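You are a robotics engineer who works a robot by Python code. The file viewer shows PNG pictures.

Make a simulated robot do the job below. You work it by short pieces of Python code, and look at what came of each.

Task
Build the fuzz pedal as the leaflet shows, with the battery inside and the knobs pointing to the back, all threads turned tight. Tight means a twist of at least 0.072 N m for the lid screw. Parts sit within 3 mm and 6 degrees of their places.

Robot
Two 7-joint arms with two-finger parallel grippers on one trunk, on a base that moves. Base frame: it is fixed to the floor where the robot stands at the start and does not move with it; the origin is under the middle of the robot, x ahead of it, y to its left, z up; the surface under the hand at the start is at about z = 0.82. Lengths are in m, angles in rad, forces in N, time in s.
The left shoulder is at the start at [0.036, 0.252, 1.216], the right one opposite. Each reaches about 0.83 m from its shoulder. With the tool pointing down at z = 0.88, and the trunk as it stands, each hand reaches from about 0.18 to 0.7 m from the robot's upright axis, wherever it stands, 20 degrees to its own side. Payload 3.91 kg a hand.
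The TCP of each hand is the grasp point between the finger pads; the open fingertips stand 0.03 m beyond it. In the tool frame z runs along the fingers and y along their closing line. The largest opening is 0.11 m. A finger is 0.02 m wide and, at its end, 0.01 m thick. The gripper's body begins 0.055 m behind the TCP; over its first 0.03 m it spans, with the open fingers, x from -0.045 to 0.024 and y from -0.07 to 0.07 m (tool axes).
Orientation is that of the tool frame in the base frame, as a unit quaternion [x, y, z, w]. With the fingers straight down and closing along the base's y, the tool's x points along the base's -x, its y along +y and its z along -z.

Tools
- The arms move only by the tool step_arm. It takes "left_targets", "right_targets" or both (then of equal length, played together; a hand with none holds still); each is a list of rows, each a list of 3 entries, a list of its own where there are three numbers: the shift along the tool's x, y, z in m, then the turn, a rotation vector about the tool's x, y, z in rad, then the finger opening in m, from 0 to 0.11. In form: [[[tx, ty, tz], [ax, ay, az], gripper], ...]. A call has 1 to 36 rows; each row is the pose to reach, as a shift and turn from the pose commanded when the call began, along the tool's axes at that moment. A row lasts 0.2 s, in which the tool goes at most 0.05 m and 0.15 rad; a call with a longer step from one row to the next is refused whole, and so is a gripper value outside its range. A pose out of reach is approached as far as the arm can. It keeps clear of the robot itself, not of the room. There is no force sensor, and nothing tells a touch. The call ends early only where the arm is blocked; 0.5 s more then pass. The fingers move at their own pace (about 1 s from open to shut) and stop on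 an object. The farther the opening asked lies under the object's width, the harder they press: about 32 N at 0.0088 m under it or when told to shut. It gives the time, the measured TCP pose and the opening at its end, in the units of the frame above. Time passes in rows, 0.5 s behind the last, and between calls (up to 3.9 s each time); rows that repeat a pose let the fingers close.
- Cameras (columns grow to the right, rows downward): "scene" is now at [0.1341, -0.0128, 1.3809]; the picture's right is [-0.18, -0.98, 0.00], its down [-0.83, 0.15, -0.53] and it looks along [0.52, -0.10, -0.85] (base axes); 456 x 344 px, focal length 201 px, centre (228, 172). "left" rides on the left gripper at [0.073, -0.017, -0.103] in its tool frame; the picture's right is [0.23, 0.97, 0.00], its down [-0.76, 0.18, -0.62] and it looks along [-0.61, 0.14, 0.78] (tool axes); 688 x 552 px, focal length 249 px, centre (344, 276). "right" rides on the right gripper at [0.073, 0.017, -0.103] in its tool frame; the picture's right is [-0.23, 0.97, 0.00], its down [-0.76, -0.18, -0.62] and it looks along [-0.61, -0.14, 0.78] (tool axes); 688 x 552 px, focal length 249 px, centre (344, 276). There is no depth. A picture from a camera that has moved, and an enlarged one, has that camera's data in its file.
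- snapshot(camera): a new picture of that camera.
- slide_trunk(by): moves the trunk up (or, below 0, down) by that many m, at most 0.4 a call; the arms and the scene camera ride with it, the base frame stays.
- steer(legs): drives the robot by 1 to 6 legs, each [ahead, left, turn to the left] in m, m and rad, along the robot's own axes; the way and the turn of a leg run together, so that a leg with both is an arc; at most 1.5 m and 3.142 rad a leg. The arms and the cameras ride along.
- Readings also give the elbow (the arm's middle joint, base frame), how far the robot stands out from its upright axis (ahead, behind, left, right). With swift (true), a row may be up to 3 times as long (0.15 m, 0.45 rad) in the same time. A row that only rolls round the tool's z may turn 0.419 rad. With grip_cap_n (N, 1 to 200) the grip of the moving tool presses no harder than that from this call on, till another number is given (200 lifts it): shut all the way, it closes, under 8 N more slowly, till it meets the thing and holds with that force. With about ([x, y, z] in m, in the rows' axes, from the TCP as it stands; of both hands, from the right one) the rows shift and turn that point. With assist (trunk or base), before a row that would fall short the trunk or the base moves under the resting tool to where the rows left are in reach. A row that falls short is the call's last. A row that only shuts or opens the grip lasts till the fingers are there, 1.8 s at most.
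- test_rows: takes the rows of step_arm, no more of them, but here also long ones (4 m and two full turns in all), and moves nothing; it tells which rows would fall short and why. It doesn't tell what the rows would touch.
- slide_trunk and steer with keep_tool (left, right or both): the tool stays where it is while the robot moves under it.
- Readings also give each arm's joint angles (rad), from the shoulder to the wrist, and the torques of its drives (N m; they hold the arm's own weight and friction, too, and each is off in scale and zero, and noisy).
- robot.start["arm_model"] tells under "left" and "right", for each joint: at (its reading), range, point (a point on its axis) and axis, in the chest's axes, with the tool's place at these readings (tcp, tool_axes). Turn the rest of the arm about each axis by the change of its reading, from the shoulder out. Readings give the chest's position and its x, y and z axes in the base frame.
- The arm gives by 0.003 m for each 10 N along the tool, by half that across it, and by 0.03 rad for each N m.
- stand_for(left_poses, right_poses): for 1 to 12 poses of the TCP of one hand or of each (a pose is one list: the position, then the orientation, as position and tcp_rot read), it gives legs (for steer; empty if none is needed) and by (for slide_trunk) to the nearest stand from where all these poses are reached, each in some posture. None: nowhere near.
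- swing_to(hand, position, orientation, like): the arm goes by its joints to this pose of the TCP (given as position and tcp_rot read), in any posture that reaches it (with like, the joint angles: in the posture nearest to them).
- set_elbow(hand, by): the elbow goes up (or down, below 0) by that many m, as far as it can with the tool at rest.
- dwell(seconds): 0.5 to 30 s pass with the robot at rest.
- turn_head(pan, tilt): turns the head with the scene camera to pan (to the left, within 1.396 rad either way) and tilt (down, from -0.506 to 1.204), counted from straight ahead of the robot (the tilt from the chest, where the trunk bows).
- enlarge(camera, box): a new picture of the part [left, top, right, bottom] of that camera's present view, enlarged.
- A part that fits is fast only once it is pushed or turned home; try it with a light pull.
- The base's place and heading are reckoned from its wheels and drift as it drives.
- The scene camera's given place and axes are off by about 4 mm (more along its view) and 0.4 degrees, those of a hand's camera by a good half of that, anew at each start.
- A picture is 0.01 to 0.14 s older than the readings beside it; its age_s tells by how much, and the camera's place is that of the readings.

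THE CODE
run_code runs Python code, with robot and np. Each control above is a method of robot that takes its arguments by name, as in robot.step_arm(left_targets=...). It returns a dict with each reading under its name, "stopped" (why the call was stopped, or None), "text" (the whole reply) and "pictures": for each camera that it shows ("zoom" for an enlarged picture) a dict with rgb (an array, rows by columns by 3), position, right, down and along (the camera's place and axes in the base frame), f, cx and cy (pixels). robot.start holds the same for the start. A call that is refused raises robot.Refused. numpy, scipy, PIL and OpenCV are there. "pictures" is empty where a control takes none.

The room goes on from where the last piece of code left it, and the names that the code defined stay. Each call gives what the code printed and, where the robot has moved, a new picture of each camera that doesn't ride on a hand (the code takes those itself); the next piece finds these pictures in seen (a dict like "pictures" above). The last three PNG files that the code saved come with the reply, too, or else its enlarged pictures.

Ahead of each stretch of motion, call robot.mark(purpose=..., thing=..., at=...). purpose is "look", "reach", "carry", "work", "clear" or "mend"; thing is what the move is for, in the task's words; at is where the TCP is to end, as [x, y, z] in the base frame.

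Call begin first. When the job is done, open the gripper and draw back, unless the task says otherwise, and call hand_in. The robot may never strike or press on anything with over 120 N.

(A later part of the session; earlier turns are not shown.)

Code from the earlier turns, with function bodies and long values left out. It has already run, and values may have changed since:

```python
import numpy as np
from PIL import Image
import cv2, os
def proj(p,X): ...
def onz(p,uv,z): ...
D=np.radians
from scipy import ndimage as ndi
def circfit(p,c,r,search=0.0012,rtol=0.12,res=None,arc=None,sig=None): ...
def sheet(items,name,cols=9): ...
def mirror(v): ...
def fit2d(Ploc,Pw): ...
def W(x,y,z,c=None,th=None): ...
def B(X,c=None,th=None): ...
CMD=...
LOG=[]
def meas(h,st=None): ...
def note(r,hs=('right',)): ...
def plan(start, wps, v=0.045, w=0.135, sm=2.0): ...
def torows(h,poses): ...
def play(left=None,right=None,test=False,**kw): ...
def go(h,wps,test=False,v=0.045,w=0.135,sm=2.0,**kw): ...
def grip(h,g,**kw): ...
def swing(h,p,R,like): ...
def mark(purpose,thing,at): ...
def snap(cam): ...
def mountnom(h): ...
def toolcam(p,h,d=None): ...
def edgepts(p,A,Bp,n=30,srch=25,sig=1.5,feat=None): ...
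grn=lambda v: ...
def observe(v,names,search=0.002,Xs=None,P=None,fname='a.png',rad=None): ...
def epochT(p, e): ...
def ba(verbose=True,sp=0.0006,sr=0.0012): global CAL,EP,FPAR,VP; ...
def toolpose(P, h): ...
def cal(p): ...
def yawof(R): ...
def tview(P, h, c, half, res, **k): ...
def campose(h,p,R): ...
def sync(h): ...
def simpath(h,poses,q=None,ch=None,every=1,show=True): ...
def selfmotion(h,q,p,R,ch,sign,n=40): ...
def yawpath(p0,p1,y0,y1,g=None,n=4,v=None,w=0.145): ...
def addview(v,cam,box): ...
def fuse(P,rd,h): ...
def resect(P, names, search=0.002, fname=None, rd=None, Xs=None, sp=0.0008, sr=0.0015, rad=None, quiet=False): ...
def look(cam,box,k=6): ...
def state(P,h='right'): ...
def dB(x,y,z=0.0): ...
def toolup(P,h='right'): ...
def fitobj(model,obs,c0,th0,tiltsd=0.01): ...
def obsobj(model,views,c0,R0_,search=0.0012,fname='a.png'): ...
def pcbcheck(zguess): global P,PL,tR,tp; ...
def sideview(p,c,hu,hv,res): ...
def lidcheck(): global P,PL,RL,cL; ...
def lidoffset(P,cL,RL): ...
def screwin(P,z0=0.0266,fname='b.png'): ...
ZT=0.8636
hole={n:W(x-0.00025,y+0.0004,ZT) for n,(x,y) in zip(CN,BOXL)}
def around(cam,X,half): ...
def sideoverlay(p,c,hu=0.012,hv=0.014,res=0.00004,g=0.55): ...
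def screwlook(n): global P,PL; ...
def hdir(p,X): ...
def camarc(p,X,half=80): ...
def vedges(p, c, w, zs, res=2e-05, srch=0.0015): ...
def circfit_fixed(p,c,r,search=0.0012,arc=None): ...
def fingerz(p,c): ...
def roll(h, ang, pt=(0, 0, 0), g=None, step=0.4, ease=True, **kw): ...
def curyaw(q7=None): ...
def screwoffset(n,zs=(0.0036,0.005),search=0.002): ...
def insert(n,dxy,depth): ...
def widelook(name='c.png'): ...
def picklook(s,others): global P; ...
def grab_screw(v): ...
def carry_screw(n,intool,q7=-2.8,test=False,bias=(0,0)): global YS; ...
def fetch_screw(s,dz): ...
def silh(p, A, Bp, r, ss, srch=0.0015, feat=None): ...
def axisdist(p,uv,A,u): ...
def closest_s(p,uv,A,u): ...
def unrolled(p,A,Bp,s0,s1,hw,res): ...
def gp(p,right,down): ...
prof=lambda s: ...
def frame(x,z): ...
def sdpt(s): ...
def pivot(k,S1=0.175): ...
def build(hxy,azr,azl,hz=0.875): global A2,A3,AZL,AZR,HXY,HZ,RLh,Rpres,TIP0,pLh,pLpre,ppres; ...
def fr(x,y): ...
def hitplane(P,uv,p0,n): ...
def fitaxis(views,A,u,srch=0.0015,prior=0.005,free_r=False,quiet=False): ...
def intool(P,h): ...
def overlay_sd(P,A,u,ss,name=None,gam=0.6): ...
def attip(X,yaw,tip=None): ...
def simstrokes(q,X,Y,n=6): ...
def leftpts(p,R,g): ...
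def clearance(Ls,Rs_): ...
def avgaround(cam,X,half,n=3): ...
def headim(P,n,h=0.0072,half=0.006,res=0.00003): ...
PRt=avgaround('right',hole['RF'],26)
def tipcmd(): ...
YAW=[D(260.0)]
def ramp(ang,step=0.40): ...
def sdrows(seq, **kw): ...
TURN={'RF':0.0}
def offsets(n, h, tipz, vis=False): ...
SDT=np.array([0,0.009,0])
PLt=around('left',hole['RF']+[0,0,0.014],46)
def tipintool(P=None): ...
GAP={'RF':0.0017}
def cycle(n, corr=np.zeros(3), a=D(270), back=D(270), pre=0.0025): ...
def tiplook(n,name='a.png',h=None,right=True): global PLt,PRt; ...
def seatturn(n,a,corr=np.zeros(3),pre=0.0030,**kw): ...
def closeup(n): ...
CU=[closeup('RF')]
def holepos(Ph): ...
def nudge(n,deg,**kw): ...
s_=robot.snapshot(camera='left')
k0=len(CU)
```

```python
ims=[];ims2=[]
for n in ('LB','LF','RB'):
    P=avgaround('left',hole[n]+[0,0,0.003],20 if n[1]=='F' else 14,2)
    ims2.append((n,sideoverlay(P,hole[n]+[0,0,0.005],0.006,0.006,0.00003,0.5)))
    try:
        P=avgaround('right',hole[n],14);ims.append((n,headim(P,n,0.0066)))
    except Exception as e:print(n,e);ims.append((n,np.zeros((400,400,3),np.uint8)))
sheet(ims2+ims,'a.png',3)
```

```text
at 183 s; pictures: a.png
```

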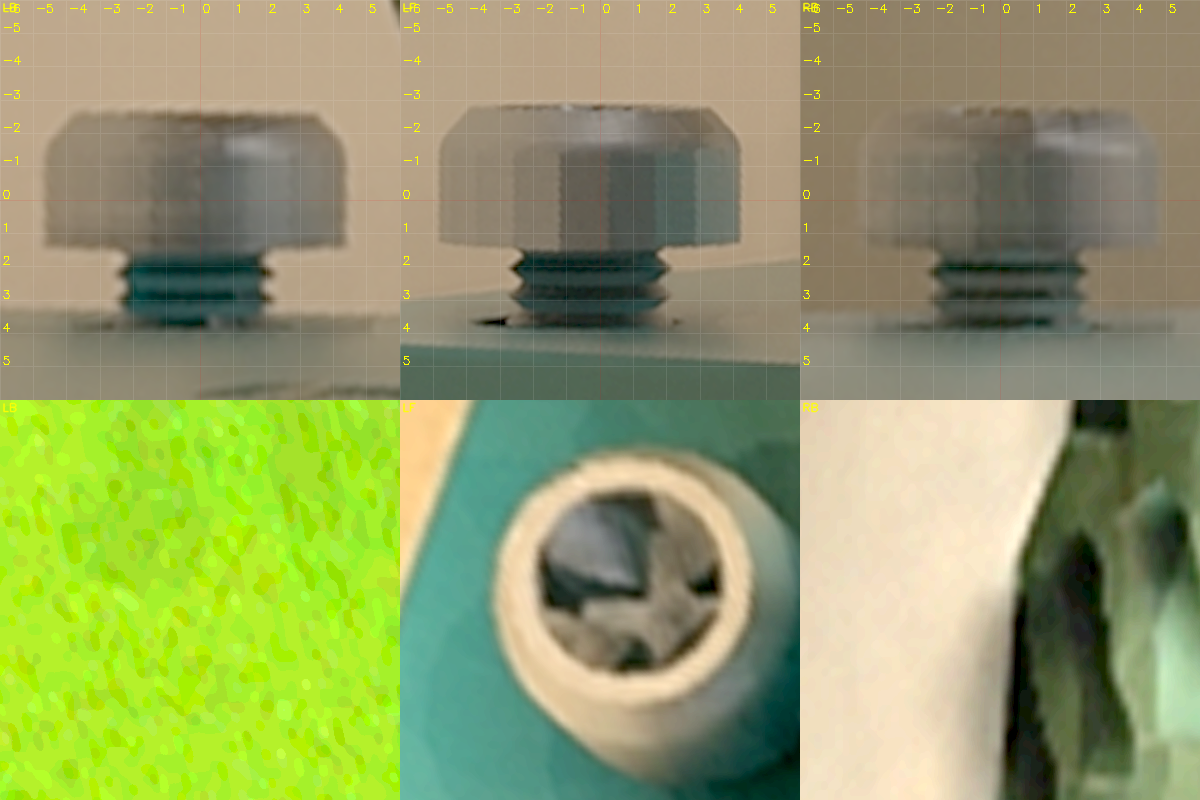

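```python
GAP.update(LB=0.0024,LF=0.0024,RB=0.00245)
def hop(via,n,yaw,h=0.022,test=False):
    t0=tipcmd();y0=YAW[0];y1=D(yaw);t1=t0.copy();t1[2]=ZT+0.006;t2=t0.copy();t2[2]=ZT+0.02
    pts=[t1]+[W(x,y,ZT+z) for x,y,z in via]+[hole[n]+BIAS+[0,0,h]]
    d=np.r_[0,np.cumsum(np.linalg.norm(np.diff(pts,axis=0),axis=1))];N=max(int(np.ceil(abs(y1-y0)/0.38))+1,int(np.ceil(d[-1]/0.02)))
    s=np.linspace(0,1,N+1)[1:];e=s*s*(3-2*s)*0.6+0.4*s;A=np.cumsum(np.r_[0.5,np.ones(N-2),0.5])/(N-1)
    tips=np.array([[np.interp(k*d[-1],d,np.array(pts)[:,i]) for i in range(3)] for k in e])
    ps=[(*attip((t0+t1)/2,y0),0.0),(*attip(t1,y0),0.0)]+[(*attip(t,y0+(y1-y0)*a),0.0) for t,a in zip(tips,A)]
    ps+=[ps[-1]]
    print('clear',min(c for c in clearance([tuple(CMD['left'])],ps) if c is not None),'rows',len(ps),(np.array([B(t) for t in tips])-[0,0,ZT]).round(3).tolist())
    simpath('right',ps,every=6)
    if test:return ps
    mark('reach','lid screw',ps[-1][0])
    r=play(right=ps,swift=True,grip_cap_n=200);YAW[0]=y1;return r
BIAS=tipcmd()-hole['RF'];BIAS[2]=0;print(BIAS,np.degrees(YAW[0]))
ps=hop([(-0.04,-0.062,0.018),(0.0,-0.05,0.027),(0.03,0.02,0.027)],'LB',240,test=True)
```

```text
[-0.0003 -0.001   0.    ] 15.50000000000004
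clear 27.3 rows 15 [[-0.045, -0.063, 0.012], [-0.036, -0.061, 0.019], [-0.022, -0.057, 0.022], [-0.006, -0.052, 0.026], [0.005, -0.038, 0.027], [0.013, -0.02, 0.027], [0.02, -0.003, 0.027], [0.028, 0.015, 0.027], [0.035, 0.03, 0.026], [0.041, 0.044, 0.024], [0.046, 0.054, 0.023], [0.05, 0.062, 0.022]]
[ 1.74  0.52 -1.38  1.97  1.52 -1.73  1.69] elb [ 0.48  -0.229  1.185] gap 0.537 err 0.0
[ 1.8   0.53 -1.37  1.78  1.55 -1.75 -0.11] elb [ 0.482 -0.232  1.203] gap 0.54 err 0.0
[ 1.84  0.31 -1.42  1.29  1.51 -1.7  -2.51] elb [ 0.468 -0.159  1.215] gap 0.469 err 0.0
[ 1.85  0.29 -1.43  1.24  1.51 -1.69 -2.71] elb [ 0.466 -0.152  1.216] gap 0.463 err 0.0
at 183 s; pictures: none, as the robot has not moved
```

```python
r=hop([(-0.04,-0.062,0.018),(0.0,-0.05,0.027),(0.03,0.02,0.027)],'LB',240)
def hoverlook(n,h=0.022):
    global PLt,PRt
    PLt=around('left',hole[n]+[0,0,0.022],62 if n[1]=='F' else 38)
    a=sideoverlay(PLt,hole[n]+[0,0,0.021],0.008,0.0225,0.00006)
    PRt=avgaround('right',hole[n],26)
    b=headim(PRt,n,GAP[n]+0.0041,0.0075,0.00002)
    Image.fromarray(np.hstack([a,b])).save('a.png')
    print('shaft in tool',tipintool()[0]*1000)
def offsets(n,h,tipz,vis=False):
    rows=[];rhs=[]
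    P=PRt;d=hole[n]-P['position'];d[2]=0;d/=np.linalg.norm(d)
    a0=np.arctan2(d[0],d[1])
    Xh,rh,v1=circfit(P,hole[n]+[0,0,h-0.002],0.0046,search=0.0025,rtol=0.02,arc=(a0-1.9,a0+1.9))
    us,w=vedges(P,Xh*[1,1,0]+[0,0,ZT+tipz],0.006,(0.022,0.036),srch=0.004)
    dd=Xh-P['position'];dd[2]=0;dd/=np.linalg.norm(dd);e=np.array([dd[1],-dd[0]])
    tiltc=(CMD['right'][1].apply(SDT)[:2])*0.029
    rows.append(e);rhs.append(us+e@tiltc)
    # along the right camera's view: the shaft's end against the head
    Xs=tipintool(P)[0];tp_,tR_=toolpose(P,'right');Xw=onz(P,proj(P,tp_+tR_.apply(Xs)),ZT+tipz+0.016)
    Xh2=onz(P,proj(P,Xh),ZT+h-0.003);rows.append(0.4*dd[:2]);rhs.append(0.4*dd[:2]@(Xw-Xh2)[:2])
    P=PLt;d=hole[n]-P['position'];d[2]=0;d/=np.linalg.norm(d);e=np.array([d[1],-d[0]])
    uh,wh=vedges(P,hole[n]+[0,0,0.001],0.009,(h-0.0034,h-0.0018),srch=0.003)
    u2,w2=vedges(P,hole[n]+[0,0,0.001],0.006,(tipz+0.0165,tipz+0.018),srch=0.004)
    rows.append(e);rhs.append(u2-uh+e@tiltc*0.6)
    A=np.array(rows);b=np.array(rhs);x=np.linalg.solve(A.T@A+0.03*np.eye(2),A.T@b)
    print('mm right side/along, left side',(b*1000/[1,0.4,1]).round(2),'widths',round(rh*2000,2),round(w*1000,2),round(wh*1000,2),round(w2*1000,2),'cross',round(float(np.linalg.det(A[[0,2]])),2),'xy',(x*1000).round(2),'res',((A@x-b)*1000).round(2))
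    return np.r_[x,0]
hoverlook('LB');off=offsets('LB',0.0065,0.0228)
```

```text
clear 27.3 rows 15 [[-0.045, -0.063, 0.012], [-0.036, -0.061, 0.019], [-0.022, -0.057, 0.022], [-0.006, -0.052, 0.026], [0.005, -0.038, 0.027], [0.013, -0.02, 0.027], [0.02, -0.003, 0.027], [0.028, 0.015, 0.027], [0.035, 0.03, 0.026], [0.041, 0.044, 0.024], [0.046, 0.054, 0.023], [0.05, 0.062, 0.022]]
[ 1.74  0.52 -1.38  1.97  1.52 -1.73  1.69] elb [ 0.48  -0.229  1.185] gap 0.537 err 0.0
[ 1.8   0.53 -1.37  1.78  1.55 -1.75 -0.11] elb [ 0.482 -0.232  1.203] gap 0.54 err 0.0
[ 1.84  0.31 -1.42  1.29  1.51 -1.7  -2.51] elb [ 0.468 -0.159  1.215] gap 0.469 err 0.0
[ 1.85  0.29 -1.43  1.24  1.51 -1.69 -2.71] elb [ 0.466 -0.152  1.216] gap 0.463 err 0.0
TEXT ["right joints allow a turn about the tool's z of: [5.76, -0.175]"]
t=186.1 right [0.5259 0.1498 1.0614] err mm [ 1.2  1.4 -0.5] mrad [-5.5  1.5  0. ] g 0.0322
   q [ 1.833  0.278 -1.403  1.234  1.489 -1.716 -2.717] elbow [0.4627, -0.1513, 1.2127] tq [22.36, 0.76, 7.33, 0.67, -0.13, 0.27, -0.01]
shaft in tool [  0.4204   1.2673 160.3   ]
mm right side/along, left side [-0.56 -0.51 -1.62] widths 9.08 6.12 9.04 6.12 cross 0.75 xy [1.5  1.24] res [ 0.26 -0.56  0.38]
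at 186 s; pictures: scene, a.png
```

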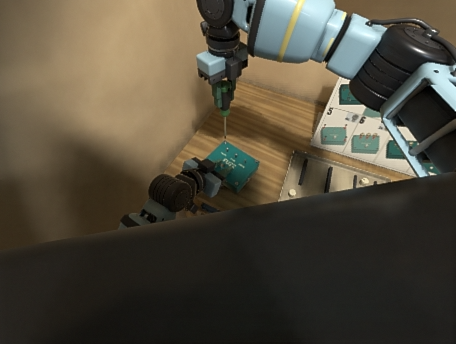

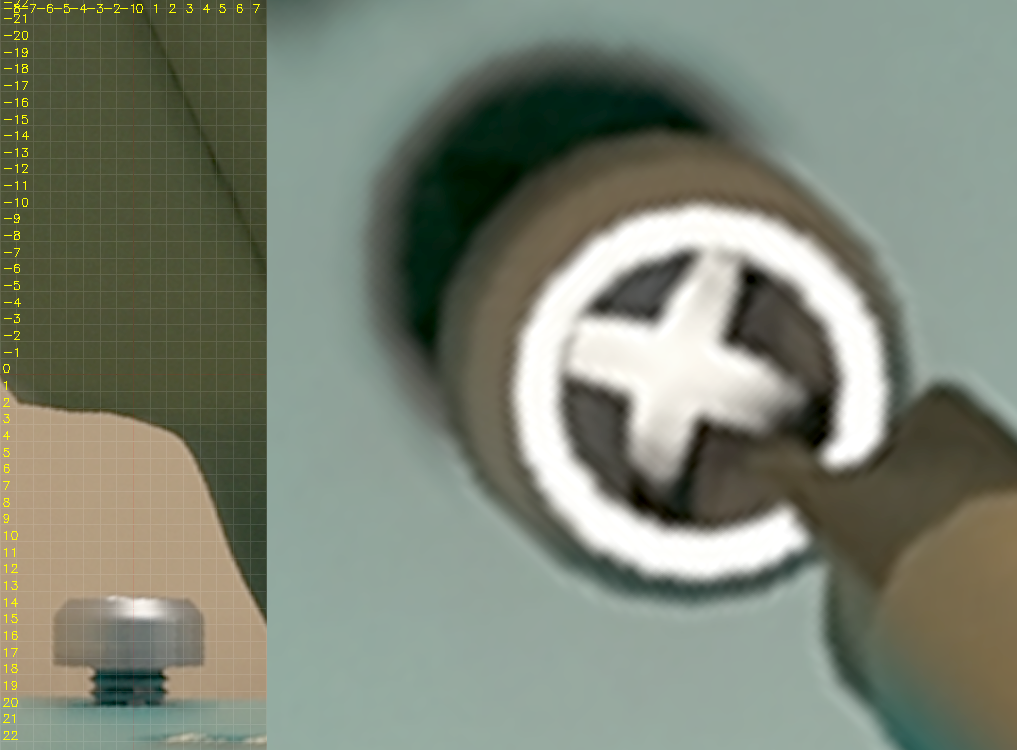

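```python
TIP=np.array([0.00075,0.0015,0.1763])
def seat(n,yaw,corr,pre=0.0025):
    t0=tipcmd();t1=t0+corr;t1[2]=ZT+GAP[n]+0.0056;t2=t1.copy();t2[2]=ZT+GAP[n]+0.0011-pre;YAW[0]=D(yaw)
    ps=plan(CMD['right'],[(*attip(t1,YAW[0]),0.0,0.007),(*attip(t2,YAW[0]),0.0,0.003)],sm=1.0)
    mark('reach','lid screw',ps[-1][0]);TURN[n]=0.0
    return play(right=ps)
r=seat('LB',245.5,np.array([-0.0007,0,0]))
a=tiplook('LB')
```

```text
TEXT ["right joints allow a turn about the tool's z of: [5.934, -0.175]"]
t=187.5 right [0.523  0.1481 1.0427] err mm [-1.  -0.2  1.8] mrad [-1.2 -5.5  0.1] g 0.0322
   q [ 1.815  0.29  -1.438  1.258  1.484 -1.67  -2.801] elbow [0.467, -0.1533, 1.2025] tq [18.87, 0.22, 6.06, -0.11, 0.2, 0.28, -0.05]
at 188 s; pictures: scene, a.png
```

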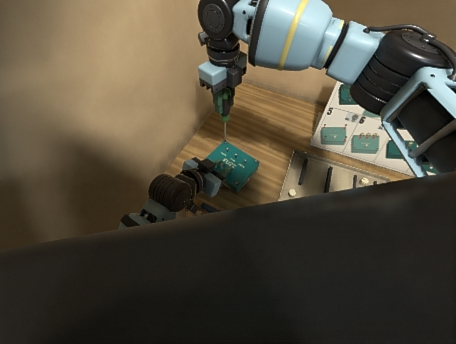

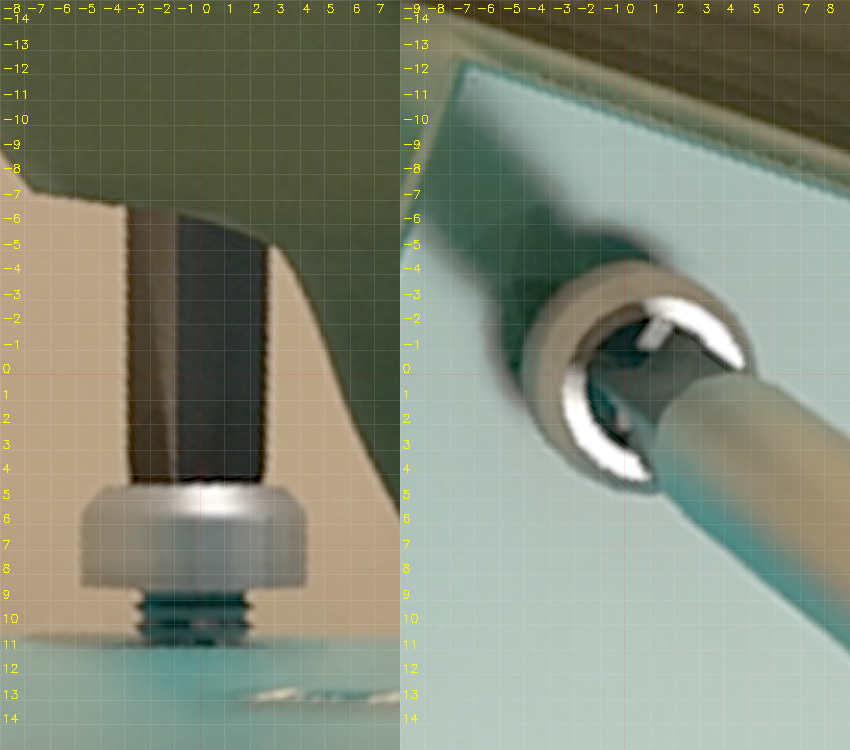

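```python
def bladeedge(P,n,z0,z1):
    im=sideview(P,hole[n]+[0,0,0.001+(z0+z1)/2],0.008,(z1-z0)/2,0.00002);v=np.sqrt(im.astype(float)).mean(0)
    g=ndi.gaussian_filter1d(v.sum(1),4,order=1);m=len(g);u=(np.arange(m)+0.5-m/2)*0.00002
    best=max((min(-np.interp(x-w/2,u,g),np.interp(x+w/2,u,g))+0.2*(np.interp(x+w/2,u,g)-np.interp(x-w/2,u,g)),x,w) for x in np.arange(-0.004,0.004,0.00002) for w in np.arange(0.0042,0.0063,0.00005))
    return best[1],best[2]
def offsets(n,h,tipz,left=True):
    rows=[];rhs=[]
    P=PRt;d=hole[n]-P['position'];d[2]=0;d/=np.linalg.norm(d)
    a0=np.arctan2(d[0],d[1])
    Xh,rh,v1=circfit(P,hole[n]+[0,0,h-0.002],0.0046,search=0.0025,rtol=0.02,arc=(a0-1.9,a0+1.9))
    us,w=vedges(P,Xh*[1,1,0]+[0,0,ZT+tipz],0.006,(0.022,0.036),srch=0.004)
    dd=Xh-P['position'];dd[2]=0;dd/=np.linalg.norm(dd);e=np.array([dd[1],-dd[0]])
    tiltc=(CMD['right'][1].apply(SDT)[:2])*0.029
    rows.append(e);rhs.append(us+e@tiltc)
    Xs=tipintool(P)[0];tp_,tR_=toolpose(P,'right');Xw=onz(P,proj(P,tp_+tR_.apply(Xs)),ZT+tipz+0.016)
    Xh2=onz(P,proj(P,Xh),ZT+h-0.003);rows.append(0.4*dd[:2]);rhs.append(0.4*dd[:2]@(Xw-Xh2)[:2]);wh=w2=0
    if left:
        P=PLt;d=hole[n]-P['position'];d[2]=0;d/=np.linalg.norm(d);e=np.array([d[1],-d[0]])
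        uh,wh=vedges(P,hole[n]+[0,0,0.001],0.009,(h-0.0034,h-0.0018),srch=0.003)
        u2,w2=bladeedge(P,n,tipz+0.0035,tipz+0.006)
        rows.append(e);rhs.append(u2-uh)
    A=np.array(rows);b=np.array(rhs);x=np.linalg.solve(A.T@A+0.02*np.eye(2),A.T@b)
    print('mm right side/along, left side',(b*1000/[1,0.4,1][:len(b)]).round(2),'widths',round(rh*2000,2),round(w*1000,2),round(wh*1000,2),round(w2*1000,2),'xy',(x*1000).round(2),'res',((A@x-b)*1000).round(2),'shaft in tool',(Xs[:2]*1000).round(2))
    return np.r_[x,0]
def first(n,a):
    z0=tipcmd()[2]-ZT;GAP[n]-=0.0008*a/(2*np.pi);u=z0-(GAP[n]+0.0047);mark('work','lid screw',CMD['right'][0]+[0,0,-u]);TURN[n]+=a
    return sdrows([(0,x) for x in ramp(a)]+[(u/2,a),(u,a)]+[(u,a+x) for x in ramp(-D(270))])
def check(n):
    im=tiplook(n,None);off=offsets(n,GAP[n]+0.0041,GAP[n]+0.0057);print('   gap model',round(GAP[n]*1000,2),'turned',round(np.degrees(TURN[n])));return im,off
first('LB',D(315));im,off=check('LB');IM=[im]
while len(IM)<3 and np.linalg.norm(off)<0.0016:
    cycle('LB',-0.6*off);im,off=check('LB');IM.append(im)
Image.fromarray(np.hstack([i[:,:400] for i in IM]+[IM[-1][:,400:]])).save('a.png')
```

```text
TEXT ["right joints allow a turn about the tool's z of: [5.061, -0.873]"]
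t=193.9 right [0.5235 0.1493 1.0469] err mm [-1.  -0.2  0.6] mrad [-1.6 -2.3  0.1] g 0.0322
   q [ 1.808  0.283 -1.407  1.251  1.468 -1.696 -2.018] elbow [0.4644, -0.1526, 1.2031] tq [22.28, -0.3, 7.79, 0.03, -0.09, 0.05, -0.02]
mm right side/along, left side [-0.26  1.31  0.32] widths 9.06 6.03 9.04 5.1 xy [-1.06 -0.37] res [ 0.06 -0.08  0.06] shaft in tool [0.41 1.18]
   gap model 1.7 turned 315
TEXT ["right joints allow a turn about the tool's z of: [5.061, -0.873]"]
t=200.3 right [0.5242 0.1494 1.0451] err mm [-0.9 -0.3 -0.6] mrad [-1.6 -2.3  2.1] g 0.0322
   q [ 1.813  0.283 -1.415  1.248  1.473 -1.689 -2.025] elbow [0.4644, -0.1526, 1.2031] tq [22.78, 0.19, 7.34, -0.05, -0.12, 0.04, -0.01]
mm right side/along, left side [ 0.36 -1.64 -0.42] widths 9.08 6.03 9.04 5.1 xy [1.31 0.5 ] res [-0.09  0.11 -0.09] shaft in tool [2.16 1.89]
   gap model 1.1 turned 585
TEXT ["right joints allow a turn about the tool's z of: [5.061, -0.873]"]
t=206.8 right [0.5243 0.1494 1.0453] err mm [-0.   0.   0.2] mrad [-1.6 -2.3  0.1] g 0.0322
   q [ 1.808  0.284 -1.401  1.251  1.466 -1.696 -2.023] elbow [0.4658, -0.1514, 1.2] tq [22.01, 0.13, 7.49, -0.02, 0.04, 0.21, -0.02]
mm right side/along, left side [-1.31 -3.03  0.  ] widths 8.24 6.12 9.04 5.05 xy [ 3.13 -0.45] res [ 0.44 -0.    0.43] shaft in tool [2.54 1.83]
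   gap model 0.5 turned 855
at 207 s; pictures: scene, a.png
```

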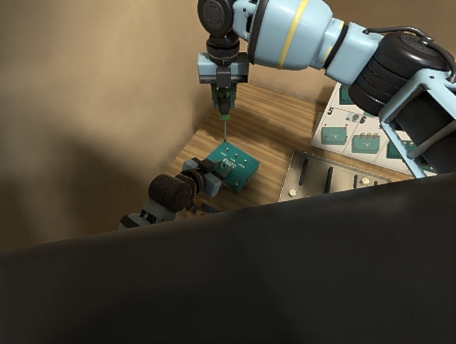

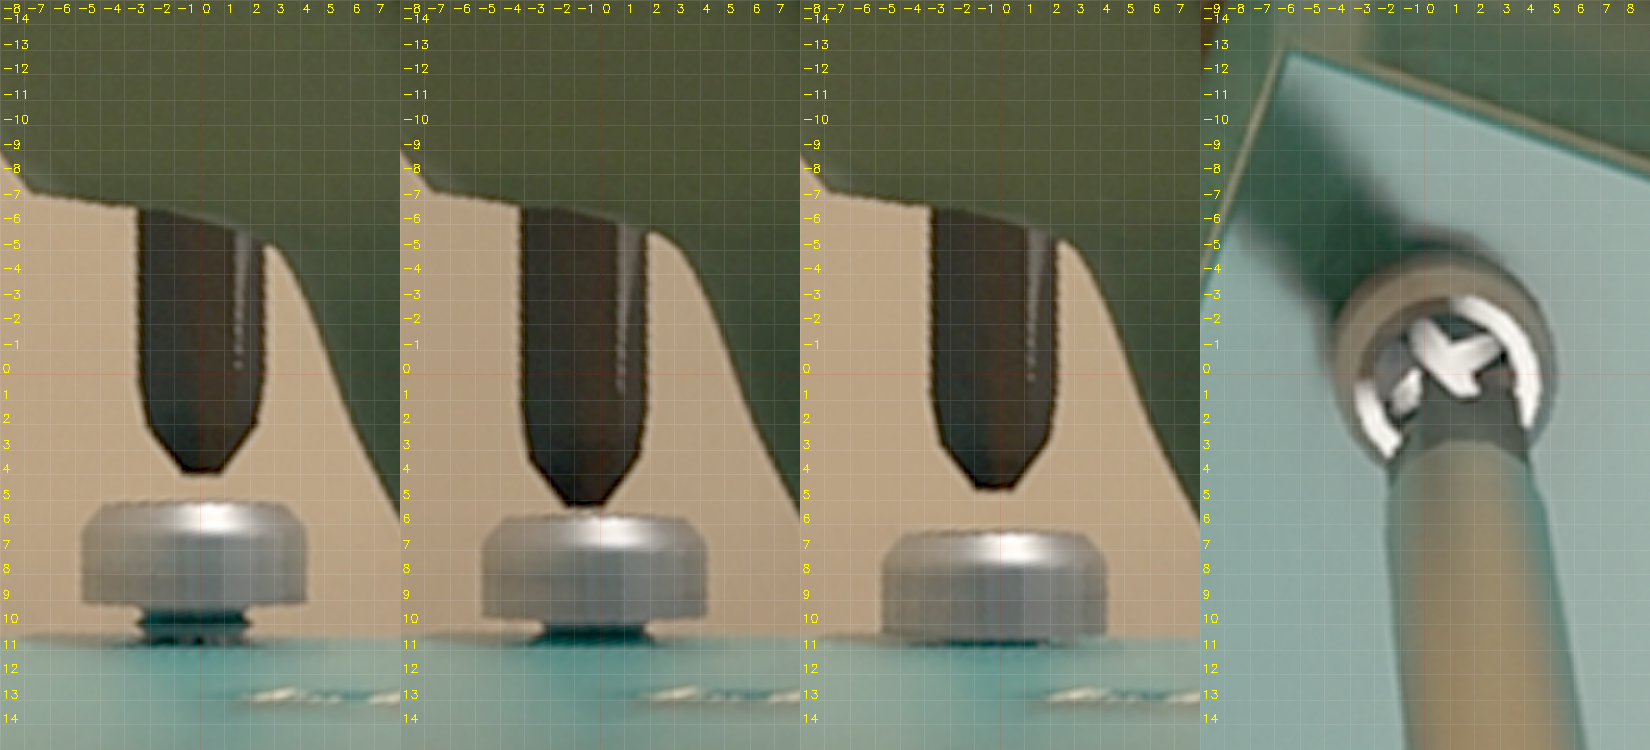

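```python
def offsets(n,h,tipz,left=True):
    rows=[];rhs=[]
    P=PRt;d=hole[n]-P['position'];d[2]=0;d/=np.linalg.norm(d);a0=np.arctan2(d[0],d[1]);e=np.array([d[1],-d[0]])
    Xh,rh,v1=circfit(P,hole[n]+[0,0,h-0.0035],0.00455,search=0.0025,rtol=0.01,arc=(a0-1.7,a0+1.7))
    tp_,tR_=toolpose(P,'right');Xt=onz(P,proj(P,tp_+tR_.apply(TIP+TIPC)),ZT+tipz);o=(Xt-Xh)[:2]
    rows+=[e,0.5*d[:2]];rhs+=[e@o,0.5*d[:2]@o];wh=w2=0
    us,w=vedges(P,Xh*[1,1,0]+[0,0,ZT+tipz],0.006,(0.022,0.036),srch=0.004)
    rows.append(e);rhs.append(us+e@(CMD['right'][1].apply(SDT)[:2])*0.029)
    if left:
        P=PLt;d=hole[n]-P['position'];d[2]=0;d/=np.linalg.norm(d);e=np.array([d[1],-d[0]])
        uh,wh=vedges(P,hole[n]+[0,0,0.001],0.009,(h-0.0034,h-0.0018),srch=0.003)
        u2,w2=bladeedge(P,n,tipz+0.0035,tipz+0.006)
        rows.append(1.5*e);rhs.append(1.5*(u2-uh))
    A=np.array(rows);b=np.array(rhs);x=np.linalg.solve(A.T@A+0.02*np.eye(2),A.T@b)
    print('mm right side/along/shaft, left side',(b*1000/[1,0.5,1,1.5][:len(b)]).round(2),'widths',round(rh*2000,2),round(w*1000,2),round(wh*1000,2),round(w2*1000,2),'xy',(x*1000).round(2),'res',((A@x-b)*1000).round(2))
    return np.r_[x,0]
TIPC=np.zeros(3)
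off=offsets('LB',0.0046,0.0063)
if np.linalg.norm(off)<0.0013:
    cycle('LB',-0.5*off,back=D(180));im,off=check('LB');Image.fromarray(im).save('a.png')
```

```text
mm right side/along/shaft, left side [-1.81 -1.5  -1.59 -0.02] widths 8.86 6.21 9.04 5.1 xy [ 2.32 -0.65] res [ 0.84 -0.35  0.62  0.97]
at 207 s; pictures: none, as the robot has not moved
```

```python
def chroma(P):
    a=cv2.GaussianBlur(P['rgb'].astype(np.float32),(0,0),1.5)+8;f=(a[...,0]-(a[...,1]+a[...,2])/2)/a.sum(-1)
    Q=dict(P);Q['rgb']=np.repeat((np.clip((f+0.06)/0.09,0,1)**2*255).astype(np.uint8)[...,None],3,-1);return Q
def offsets(n,h,tipz,left=True):
    global VIS
    rows=[];rhs=[]
    P=PRt;d=hole[n]-P['position'];d[2]=0;d/=np.linalg.norm(d);a0=np.arctan2(d[0],d[1]);e=np.array([d[1],-d[0]])
    Xh,rh,VIS=circfit(chroma(P),hole[n]+[0,0,h-0.0035],0.0045,search=0.0025,rtol=0.01,arc=(a0-1.7,a0+1.7))
    tp_,tR_=toolpose(P,'right');Xt=onz(P,proj(P,tp_+tR_.apply(TIP+TIPC)),ZT+tipz);o=(Xt-Xh)[:2]
    rows+=[e,0.5*d[:2]];rhs+=[e@o,0.5*d[:2]@o];wh=w2=0
    us,w=vedges(P,Xh*[1,1,0]+[0,0,ZT+tipz],0.006,(0.022,0.036),srch=0.004)
    rows.append(e);rhs.append(us+e@(CMD['right'][1].apply(SDT)[:2])*0.029)
    if left:
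        P=PLt;d=hole[n]-P['position'];d[2]=0;d/=np.linalg.norm(d);e=np.array([d[1],-d[0]])
        uh,wh=vedges(P,hole[n]+[0,0,0.001],0.009,(h-0.0034,h-0.0018),srch=0.003)
        u2,w2=bladeedge(P,n,tipz+0.0035,tipz+0.006)
        rows.append(1.5*e);rhs.append(1.5*(u2-uh))
    A=np.array(rows);b=np.array(rhs);x=np.linalg.solve(A.T@A+0.02*np.eye(2),A.T@b)
    print('mm right side/along/shaft, left side',(b*1000/[1,0.5,1,1.5][:len(b)]).round(2),'widths',round(rh*2000,2),round(w*1000,2),round(wh*1000,2),round(w2*1000,2),'xy',(x*1000).round(2),'res',((A@x-b)*1000).round(2))
    return np.r_[x,0]
off=offsets('LB',0.0046,0.0063);Image.fromarray(VIS).resize((300,300)).save('b.png')
if np.linalg.norm(off)<0.0013:
    cycle('LB',-0.5*off,back=D(180));im,off=check('LB');Image.fromarray(im).save('a.png')
```

```text
mm right side/along/shaft, left side [-0.54  0.08 -0.35 -0.02] widths 8.88 6.03 9.04 5.1 xy [ 0.22 -0.19] res [ 0.33 -0.13  0.14  0.31]
TEXT ["right joints allow a turn about the tool's z of: [3.491, -2.443]"]
t=212.5 right [0.5281 0.1497 1.044 ] err mm [ 1.5  0.1 -0.5] mrad [-0.5  2.8  2. ] g 0.0322
   q [ 1.778  0.274 -1.36   1.227  1.431 -1.719 -0.473] elbow [0.4647, -0.1494, 1.1899] tq [22.4, 0.41, 7.46, 0.56, 0.08, -0.01, -0.06]
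mm right side/along/shaft, left side [-0.63 -1.43 -0.24  0.22] widths 8.7 6.21 9.04 5.1 xy [-0.36 -0.34] res [ 0.23  0.57 -0.17  0.19]
   gap model -0.1 turned 1125
at 212 s; pictures: scene, b.png, a.png
```

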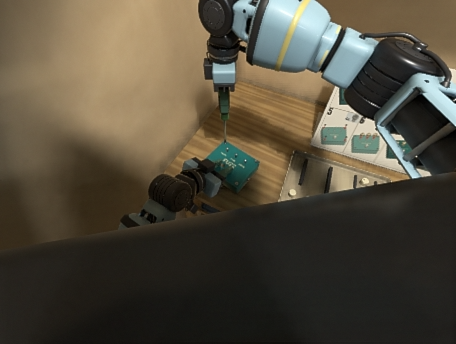

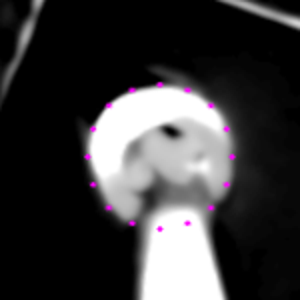

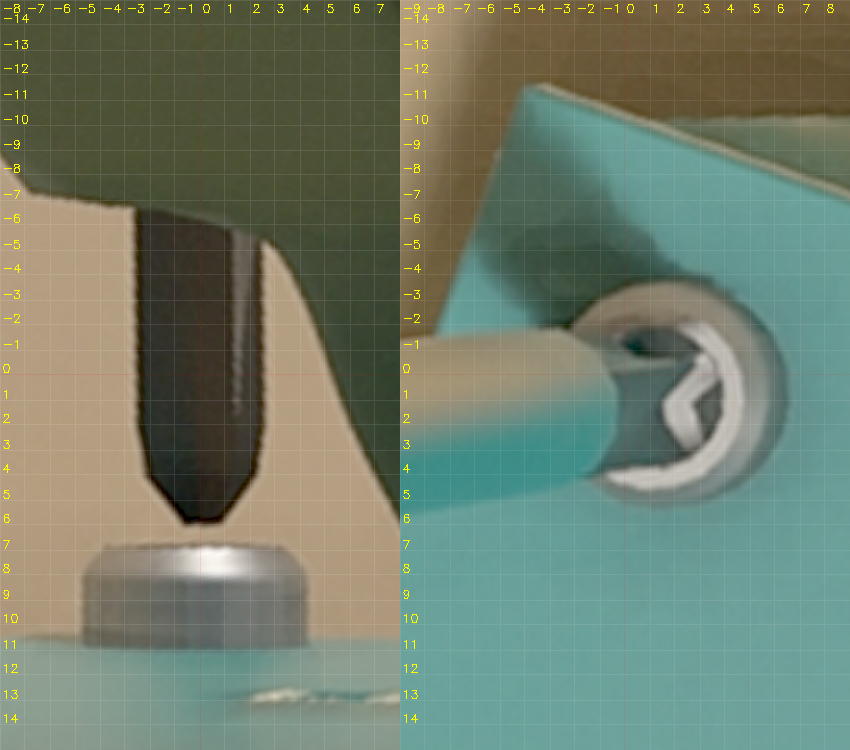

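```python
GAP['LB']=0.0
r=seatturn('LB',D(105),-0.5*off);CU.append(closeup('LB'));k0=len(CU)-1
print(holepos(CU[-1][3]),r['right_joint torques'][6])
Image.fromarray(np.vstack([np.hstack([c[0],c[1][:520]]) for c in CU[k0:]])).save('a.png')
```

```text
TEXT ["right joints allow a turn about the tool's z of: [1.745, -4.363]"]
t=214.6 right [0.5245 0.1482 1.0407] err mm [-2.   1.1  2.7] mrad [ 2.3 -5.9  6. ] g 0.0322
   q [ 1.719  0.276 -1.271  1.26   1.346 -1.766  1.361] elbow [0.4634, -0.1515, 1.175] tq [19.16, 0.36, 6.21, 1.05, 0.25, 0.04, 0.13]
(array([2, 1]), 0.81) 0.13
at 215 s; pictures: scene, a.png
```

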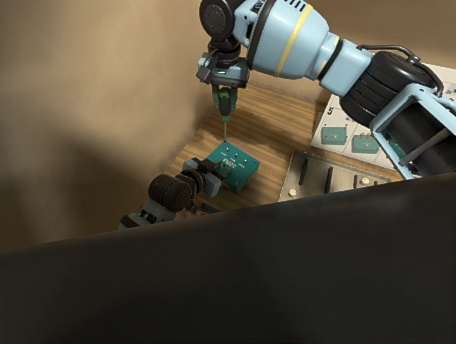

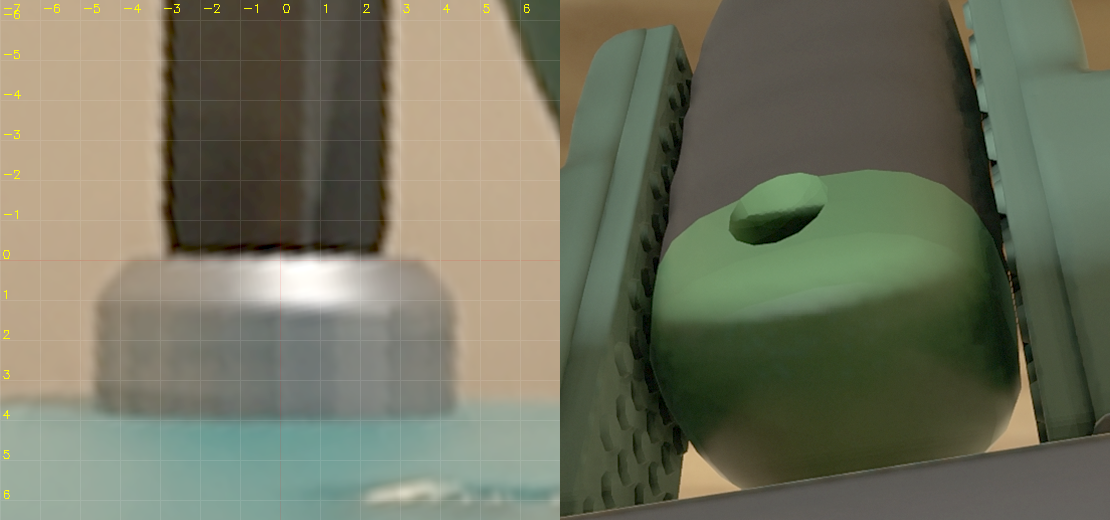

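```python
k0=len(CU);r=nudge('LB',25)
Image.fromarray(np.vstack([np.hstack([c[0],c[1][:520]]) for c in CU[k0:]])).save('a.png')
BIAS=tipcmd()-hole['LB'];BIAS[2]=0;print(BIAS,np.degrees(YAW[0]))
ps=hop([(0.035,0.0625,0.014),(-0.03,0.0625,0.016)],'LF',260,h=0.014,test=True)
```

```text
TEXT ["right joints allow a turn about the tool's z of: [1.222, -4.712]"]
t=215.8 right [0.5268 0.1465 1.0404] err mm [ 1.  -0.3  2.4] mrad [ 3.9 -0.7  4.8] g 0.0322
   q [ 1.703  0.274 -1.25   1.258  1.332 -1.777  1.791] elbow [0.4646, -0.1511, 1.1716] tq [19.78, 0.18, 5.01, 0.57, 0.12, -0.26, 0.24]
   turned 1255 tq7 0.24 hole (array([2, 1]), 0.92) left tq [4.28, -1.41, 2.28, 7.06, -0.05, -0.25, 0.22]
[-0.0013 -0.0011  0.    ] -19.50000000000001
clear 28.6 rows 17 [[0.046, 0.062, 0.008], [0.041, 0.062, 0.011], [0.035, 0.062, 0.014], [0.027, 0.062, 0.014], [0.019, 0.063, 0.015], [0.009, 0.063, 0.015], [-0.0, 0.062, 0.015], [-0.009, 0.062, 0.015], [-0.019, 0.062, 0.016], [-0.027, 0.062, 0.016], [-0.035, 0.062, 0.016], [-0.042, 0.062, 0.015], [-0.047, 0.062, 0.014], [-0.051, 0.061, 0.014]]
[ 1.71  0.27 -1.25  1.25  1.33 -1.78  1.79] elb [ 0.462 -0.15   1.175] gap 0.46 err 0.0
[ 1.77  0.25 -1.33  1.29  1.42 -1.75  0.19] elb [ 0.461 -0.142  1.193] gap 0.453 err 0.0
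[ 1.81  0.2  -1.4   1.39  1.49 -1.72 -1.9 ] elb [ 0.456 -0.127  1.204] gap 0.439 err 0.0
[ 1.82  0.19 -1.42  1.43  1.5  -1.7  -2.79] elb [ 0.454 -0.124  1.206] gap 0.436 err 0.0
at 216 s; pictures: scene, a.png
```

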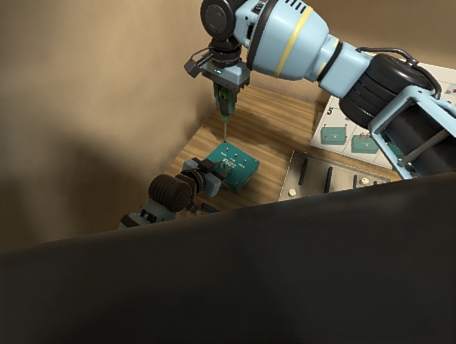

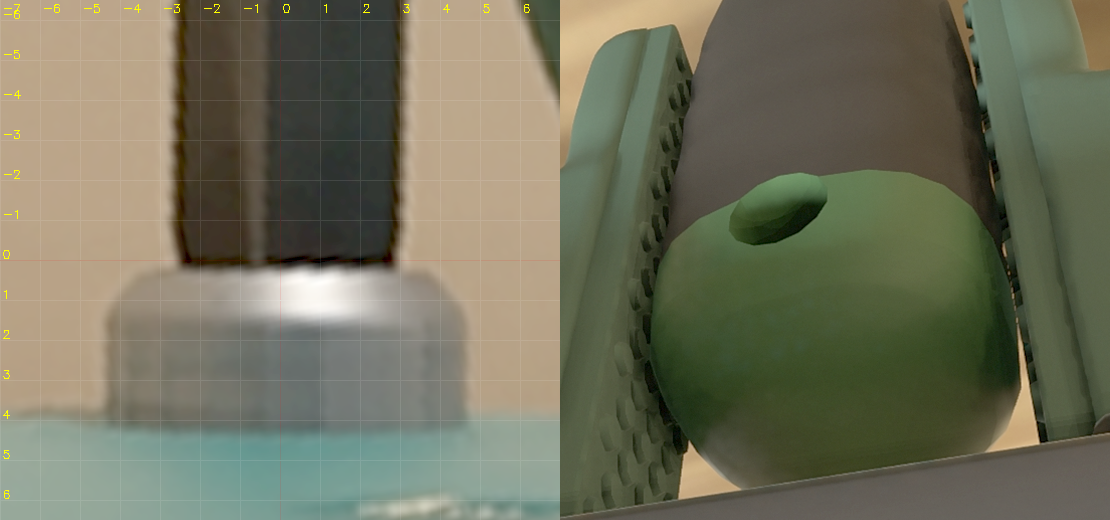

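```python
r=hop([(0.035,0.0625,0.014),(-0.03,0.0625,0.016)],'LF',260,h=0.014)
hoverlook('LF');off=offsets('LF',0.0065,0.0145)
```

```text
clear 28.6 rows 17 [[0.046, 0.062, 0.008], [0.041, 0.062, 0.011], [0.035, 0.062, 0.014], [0.027, 0.062, 0.014], [0.019, 0.063, 0.015], [0.009, 0.063, 0.015], [-0.0, 0.062, 0.015], [-0.009, 0.062, 0.015], [-0.019, 0.062, 0.016], [-0.027, 0.062, 0.016], [-0.035, 0.062, 0.016], [-0.042, 0.062, 0.015], [-0.047, 0.062, 0.014], [-0.051, 0.061, 0.014]]
[ 1.71  0.27 -1.25  1.25  1.33 -1.78  1.79] elb [ 0.462 -0.15   1.175] gap 0.46 err 0.0
[ 1.77  0.25 -1.33  1.29  1.42 -1.75  0.19] elb [ 0.461 -0.142  1.193] gap 0.453 err 0.0
[ 1.81  0.2  -1.4   1.39  1.49 -1.72 -1.9 ] elb [ 0.456 -0.127  1.204] gap 0.439 err 0.0
[ 1.82  0.19 -1.42  1.43  1.5  -1.7  -2.79] elb [ 0.454 -0.124  1.206] gap 0.436 err 0.0
TEXT ["right joints allow a turn about the tool's z of: [5.76, -0.175]"]
t=219.3 right [0.4292 0.1813 1.0551] err mm [-0.6 -0.2  1.2] mrad [-1.5 -1.3  0.4] g 0.0322
   q [ 1.82   0.192 -1.415  1.429  1.503 -1.71  -2.786] elbow [0.4559, -0.1228, 1.203] tq [20.49, 0.85, 8.0, 0.23, 0.05, 0.19, -0.03]
shaft in tool [  0.3252   0.9366 160.3   ]
mm right side/along/shaft, left side [ 1.14 -0.29  1.42 -1.  ] widths 8.99 6.12 9.04 5.7 xy [-1.07  0.78] res [ 0.14 -0.03 -0.15  0.02]
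at 219 s; pictures: scene, a.png
```

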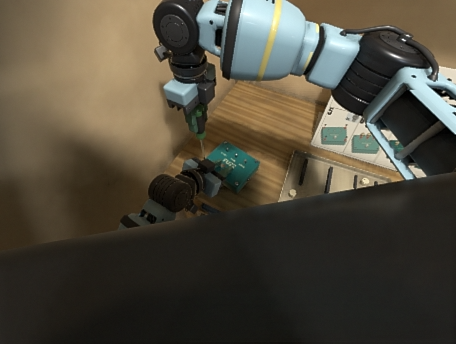

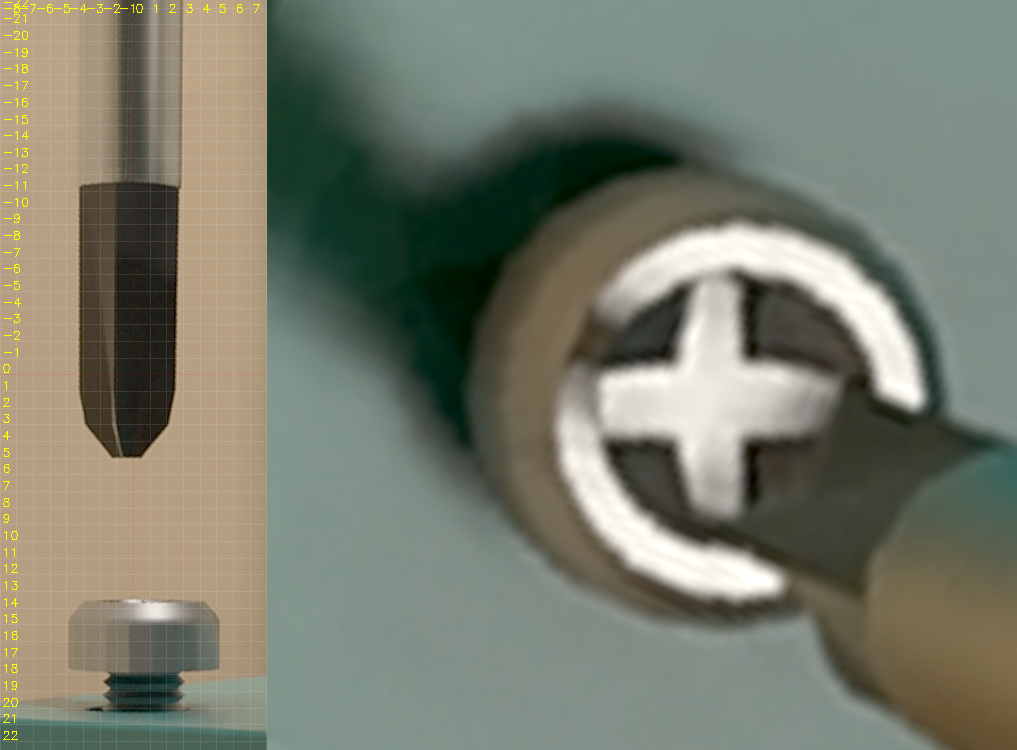

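```python
TIP=np.array([0.00065,0.0014,0.1763])
r=seat('LF',260.5,-0.85*off)
a=tiplook('LF')
```

```text
TEXT ["right joints allow a turn about the tool's z of: [5.76, -0.175]"]
t=220.6 right [0.4304 0.1805 1.0449] err mm [-0.3 -0.3  4. ] mrad [ 4.1 -1.8  0.1] g 0.0322
   q [ 1.799  0.204 -1.422  1.443  1.484 -1.689 -2.794] elbow [0.4586, -0.1259, 1.1949] tq [17.7, 0.46, 6.37, 0.71, 0.22, -0.04, -0.11]
at 221 s; pictures: scene, a.png
```

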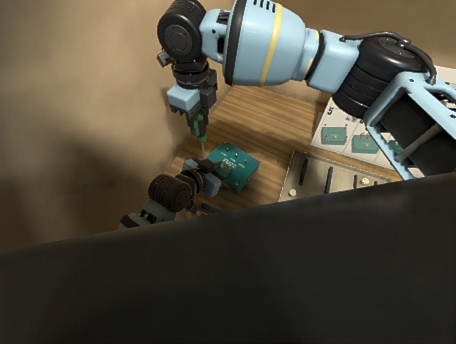

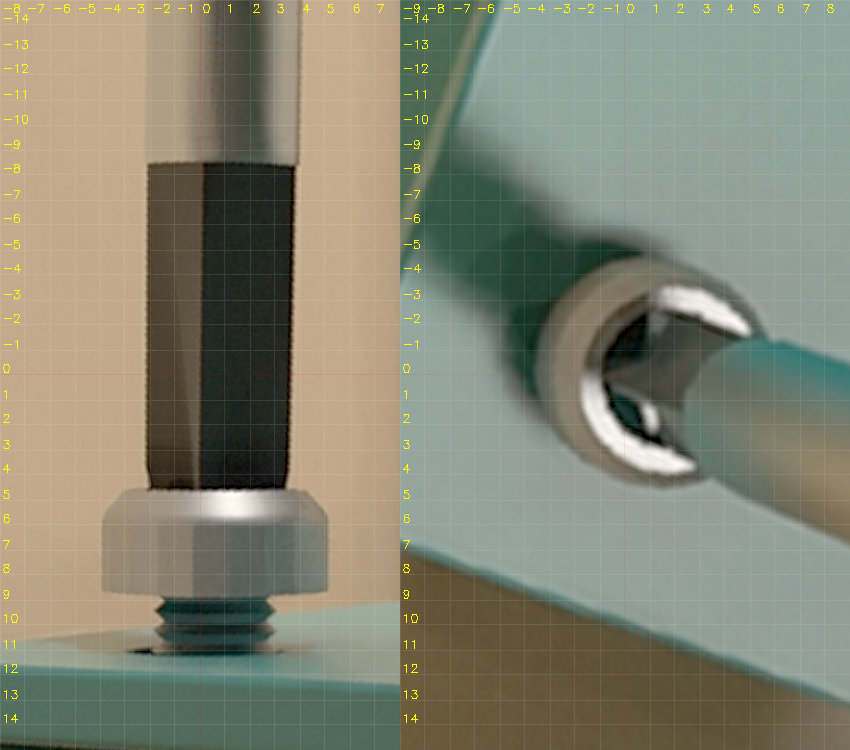

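```python
def rundown(n,a0):
    first(n,D(a0));im,off=check(n);IM=[im]
    while len(IM)<4 and np.linalg.norm(off)<0.0015:
        cycle(n,-0.5*off,back=D(270 if len(IM)<3 else 180));im,off=check(n);IM.append(im)
    Image.fromarray(np.hstack([i[:,40:360] for i in IM]+[IM[-1][:,400:]])).save('a.png');return off
off=rundown('LF',315)
```

```text
TEXT ["right joints allow a turn about the tool's z of: [5.061, -0.873]"]
t=226.9 right [0.4298 0.1816 1.0453] err mm [-1.  -0.4 -1. ] mrad [ 0.6 -1.9  4.3] g 0.0322
   q [ 1.815  0.195 -1.431  1.433  1.499 -1.689 -2.012] elbow [0.4567, -0.1216, 1.2028] tq [20.89, 0.04, 7.62, 0.12, -0.08, 0.06, 0.0]
mm right side/along/shaft, left side [-0.34  0.51 -0.05 -0.4 ] widths 8.36 6.12 9.04 5.1 xy [-0.09  0.09] res [ 0.46 -0.23  0.18  0.43]
   gap model 1.7 turned 315
TEXT ["right joints allow a turn about the tool's z of: [5.061, -0.873]"]
t=233.5 right [0.4305 0.1812 1.0457] err mm [-0.4 -0.8  0. ] mrad [-2.5  1.3  2.4] g 0.0322
   q [ 1.826  0.199 -1.445  1.435  1.513 -1.682 -2.011] elbow [0.4551, -0.1226, 1.2044] tq [20.94, 0.56, 7.81, -0.13, -0.12, 0.19, -0.05]
mm right side/along/shaft, left side [-1.26  1.35 -0.97  0.62] widths 8.45 5.85 9.04 5.1 xy [-0.46 -1.04] res [ 0.48 -0.26  0.19  0.44]
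   gap model 1.1 turned 585
TEXT ["right joints allow a turn about the tool's z of: [5.061, -0.873]"]
t=239.9 right [0.4308 0.1822 1.045 ] err mm [-0.3 -0.3 -0.1] mrad [-1.9 -0.6 -2. ] g 0.0323
   q [ 1.81   0.195 -1.438  1.422  1.501 -1.682 -2.016] elbow [0.4536, -0.1237, 1.2013] tq [21.29, -0.28, 8.04, 0.34, -0.05, 0.12, 0.06]
mm right side/along/shaft, left side [-0.93 -0.36 -0.57 -0.04] widths 8.29 6.21 9.04 5.1 xy [ 0.88 -0.08] res [ 0.52 -0.21  0.16  0.46]
   gap model 0.5 turned 855
TEXT ["right joints allow a turn about the tool's z of: [3.491, -2.443]"]
t=245.5 right [0.4319 0.1842 1.0457] err mm [-0.9  1.1  1.2] mrad [-5.3  2.7 -0.2] g 0.0323
   q [ 1.803  0.187 -1.414  1.415  1.484 -1.707 -0.449] elbow [0.4553, -0.1215, 1.1967] tq [21.45, -0.4, 8.4, 0.55, -0.08, 0.01, -0.07]
mm right side/along/shaft, left side [-1.29 -1.67 -0.86  0.2 ] widths 8.91 6.21 9.04 5.1 xy [-0.87 -0.57] res [ 0.26  0.74 -0.17  0.25]
   gap model -0.1 turned 1125
at 245 s; pictures: scene, a.png
```

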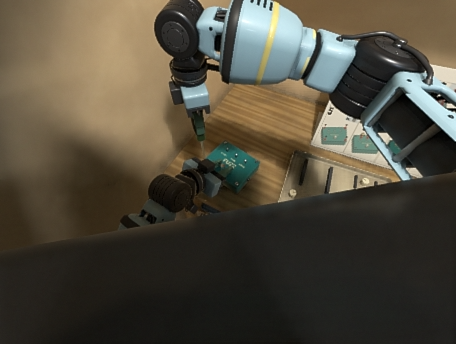

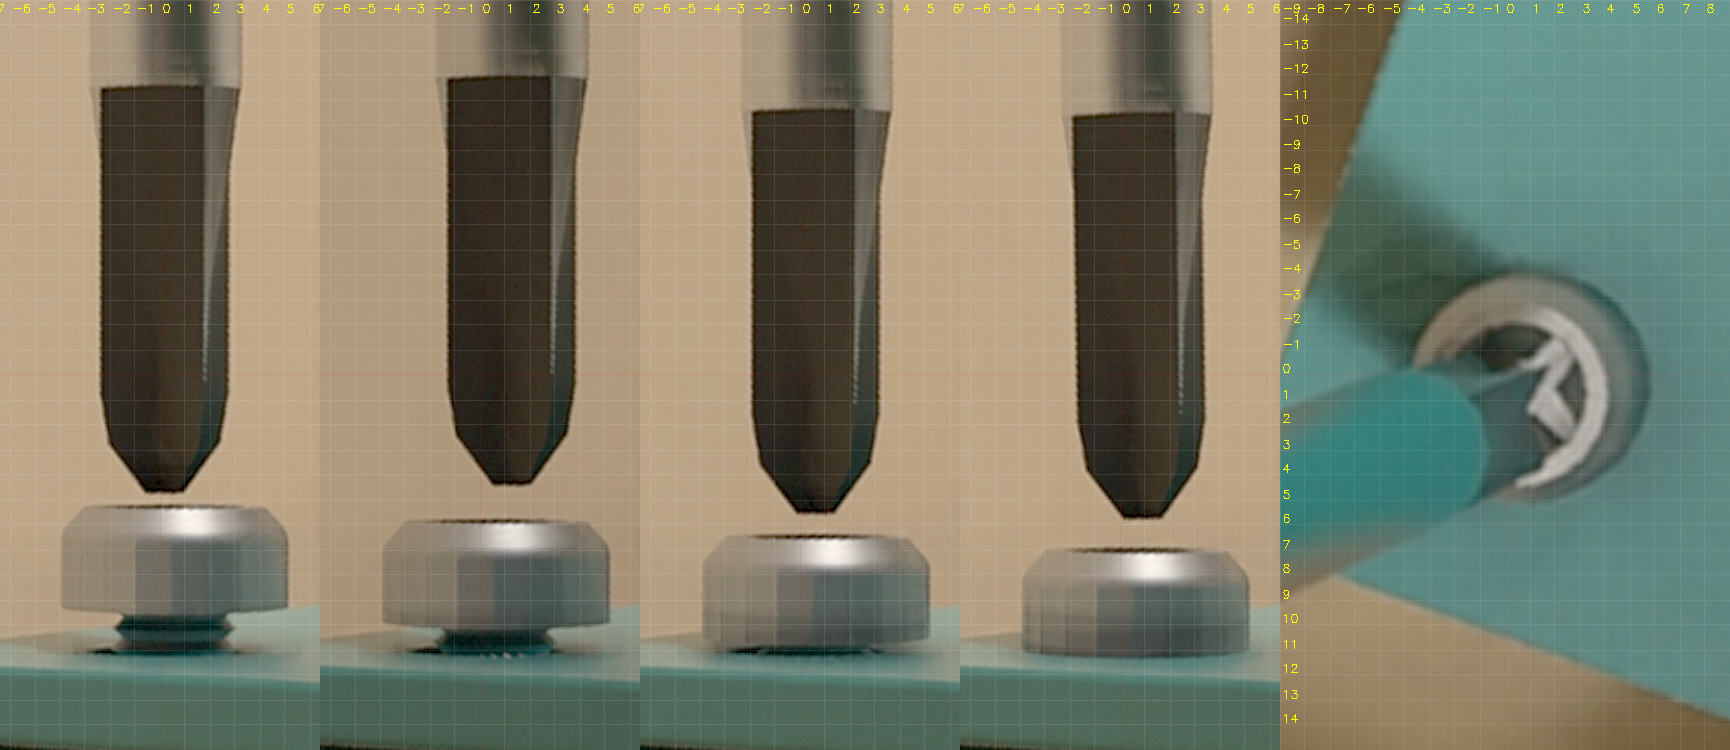

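```python
GAP['LF']=0.0
r=seatturn('LF',D(122),-0.5*off);CU.append(closeup('LF'));k0=len(CU)-1
print(holepos(CU[-1][3]),r['right_joint torques'][6])
if r['right_joint torques'][6]<0.165: r=nudge('LF',20)
Image.fromarray(np.vstack([np.hstack([c[0],c[1][:520]]) for c in CU[k0:]])).save('a.png')
```

```text
TEXT ["right joints allow a turn about the tool's z of: [1.396, -4.538]"]
t=247.6 right [0.4317 0.1791 1.0409] err mm [-1.5 -1.6  2.9] mrad [10.2 -5.7  9. ] g 0.0323
   q [ 1.733  0.195 -1.342  1.442  1.408 -1.745  1.67 ] elbow [0.4526, -0.1287, 1.1805] tq [17.67, 0.98, 6.28, 0.11, 0.15, 0.09, 0.1]
(array([3, 1]), 0.87) 0.1
TEXT ["right joints allow a turn about the tool's z of: [1.047, -4.887]"]
t=248.4 right [0.4315 0.1791 1.0409] err mm [-1.2 -1.4  2.9] mrad [ 7.3 -5.1  7. ] g 0.0323
   q [ 1.714  0.19  -1.318  1.44   1.388 -1.766  2.014] elbow [0.4497, -0.1237, 1.1733] tq [17.82, 0.59, 6.23, 0.51, 0.25, -0.01, 0.21]
   turned 1267 tq7 0.21 hole (array([3, 1]), 0.84) left tq [4.01, -1.53, 2.26, 6.81, 0.0, -0.23, 0.22]
at 248 s; pictures: scene, a.png
```

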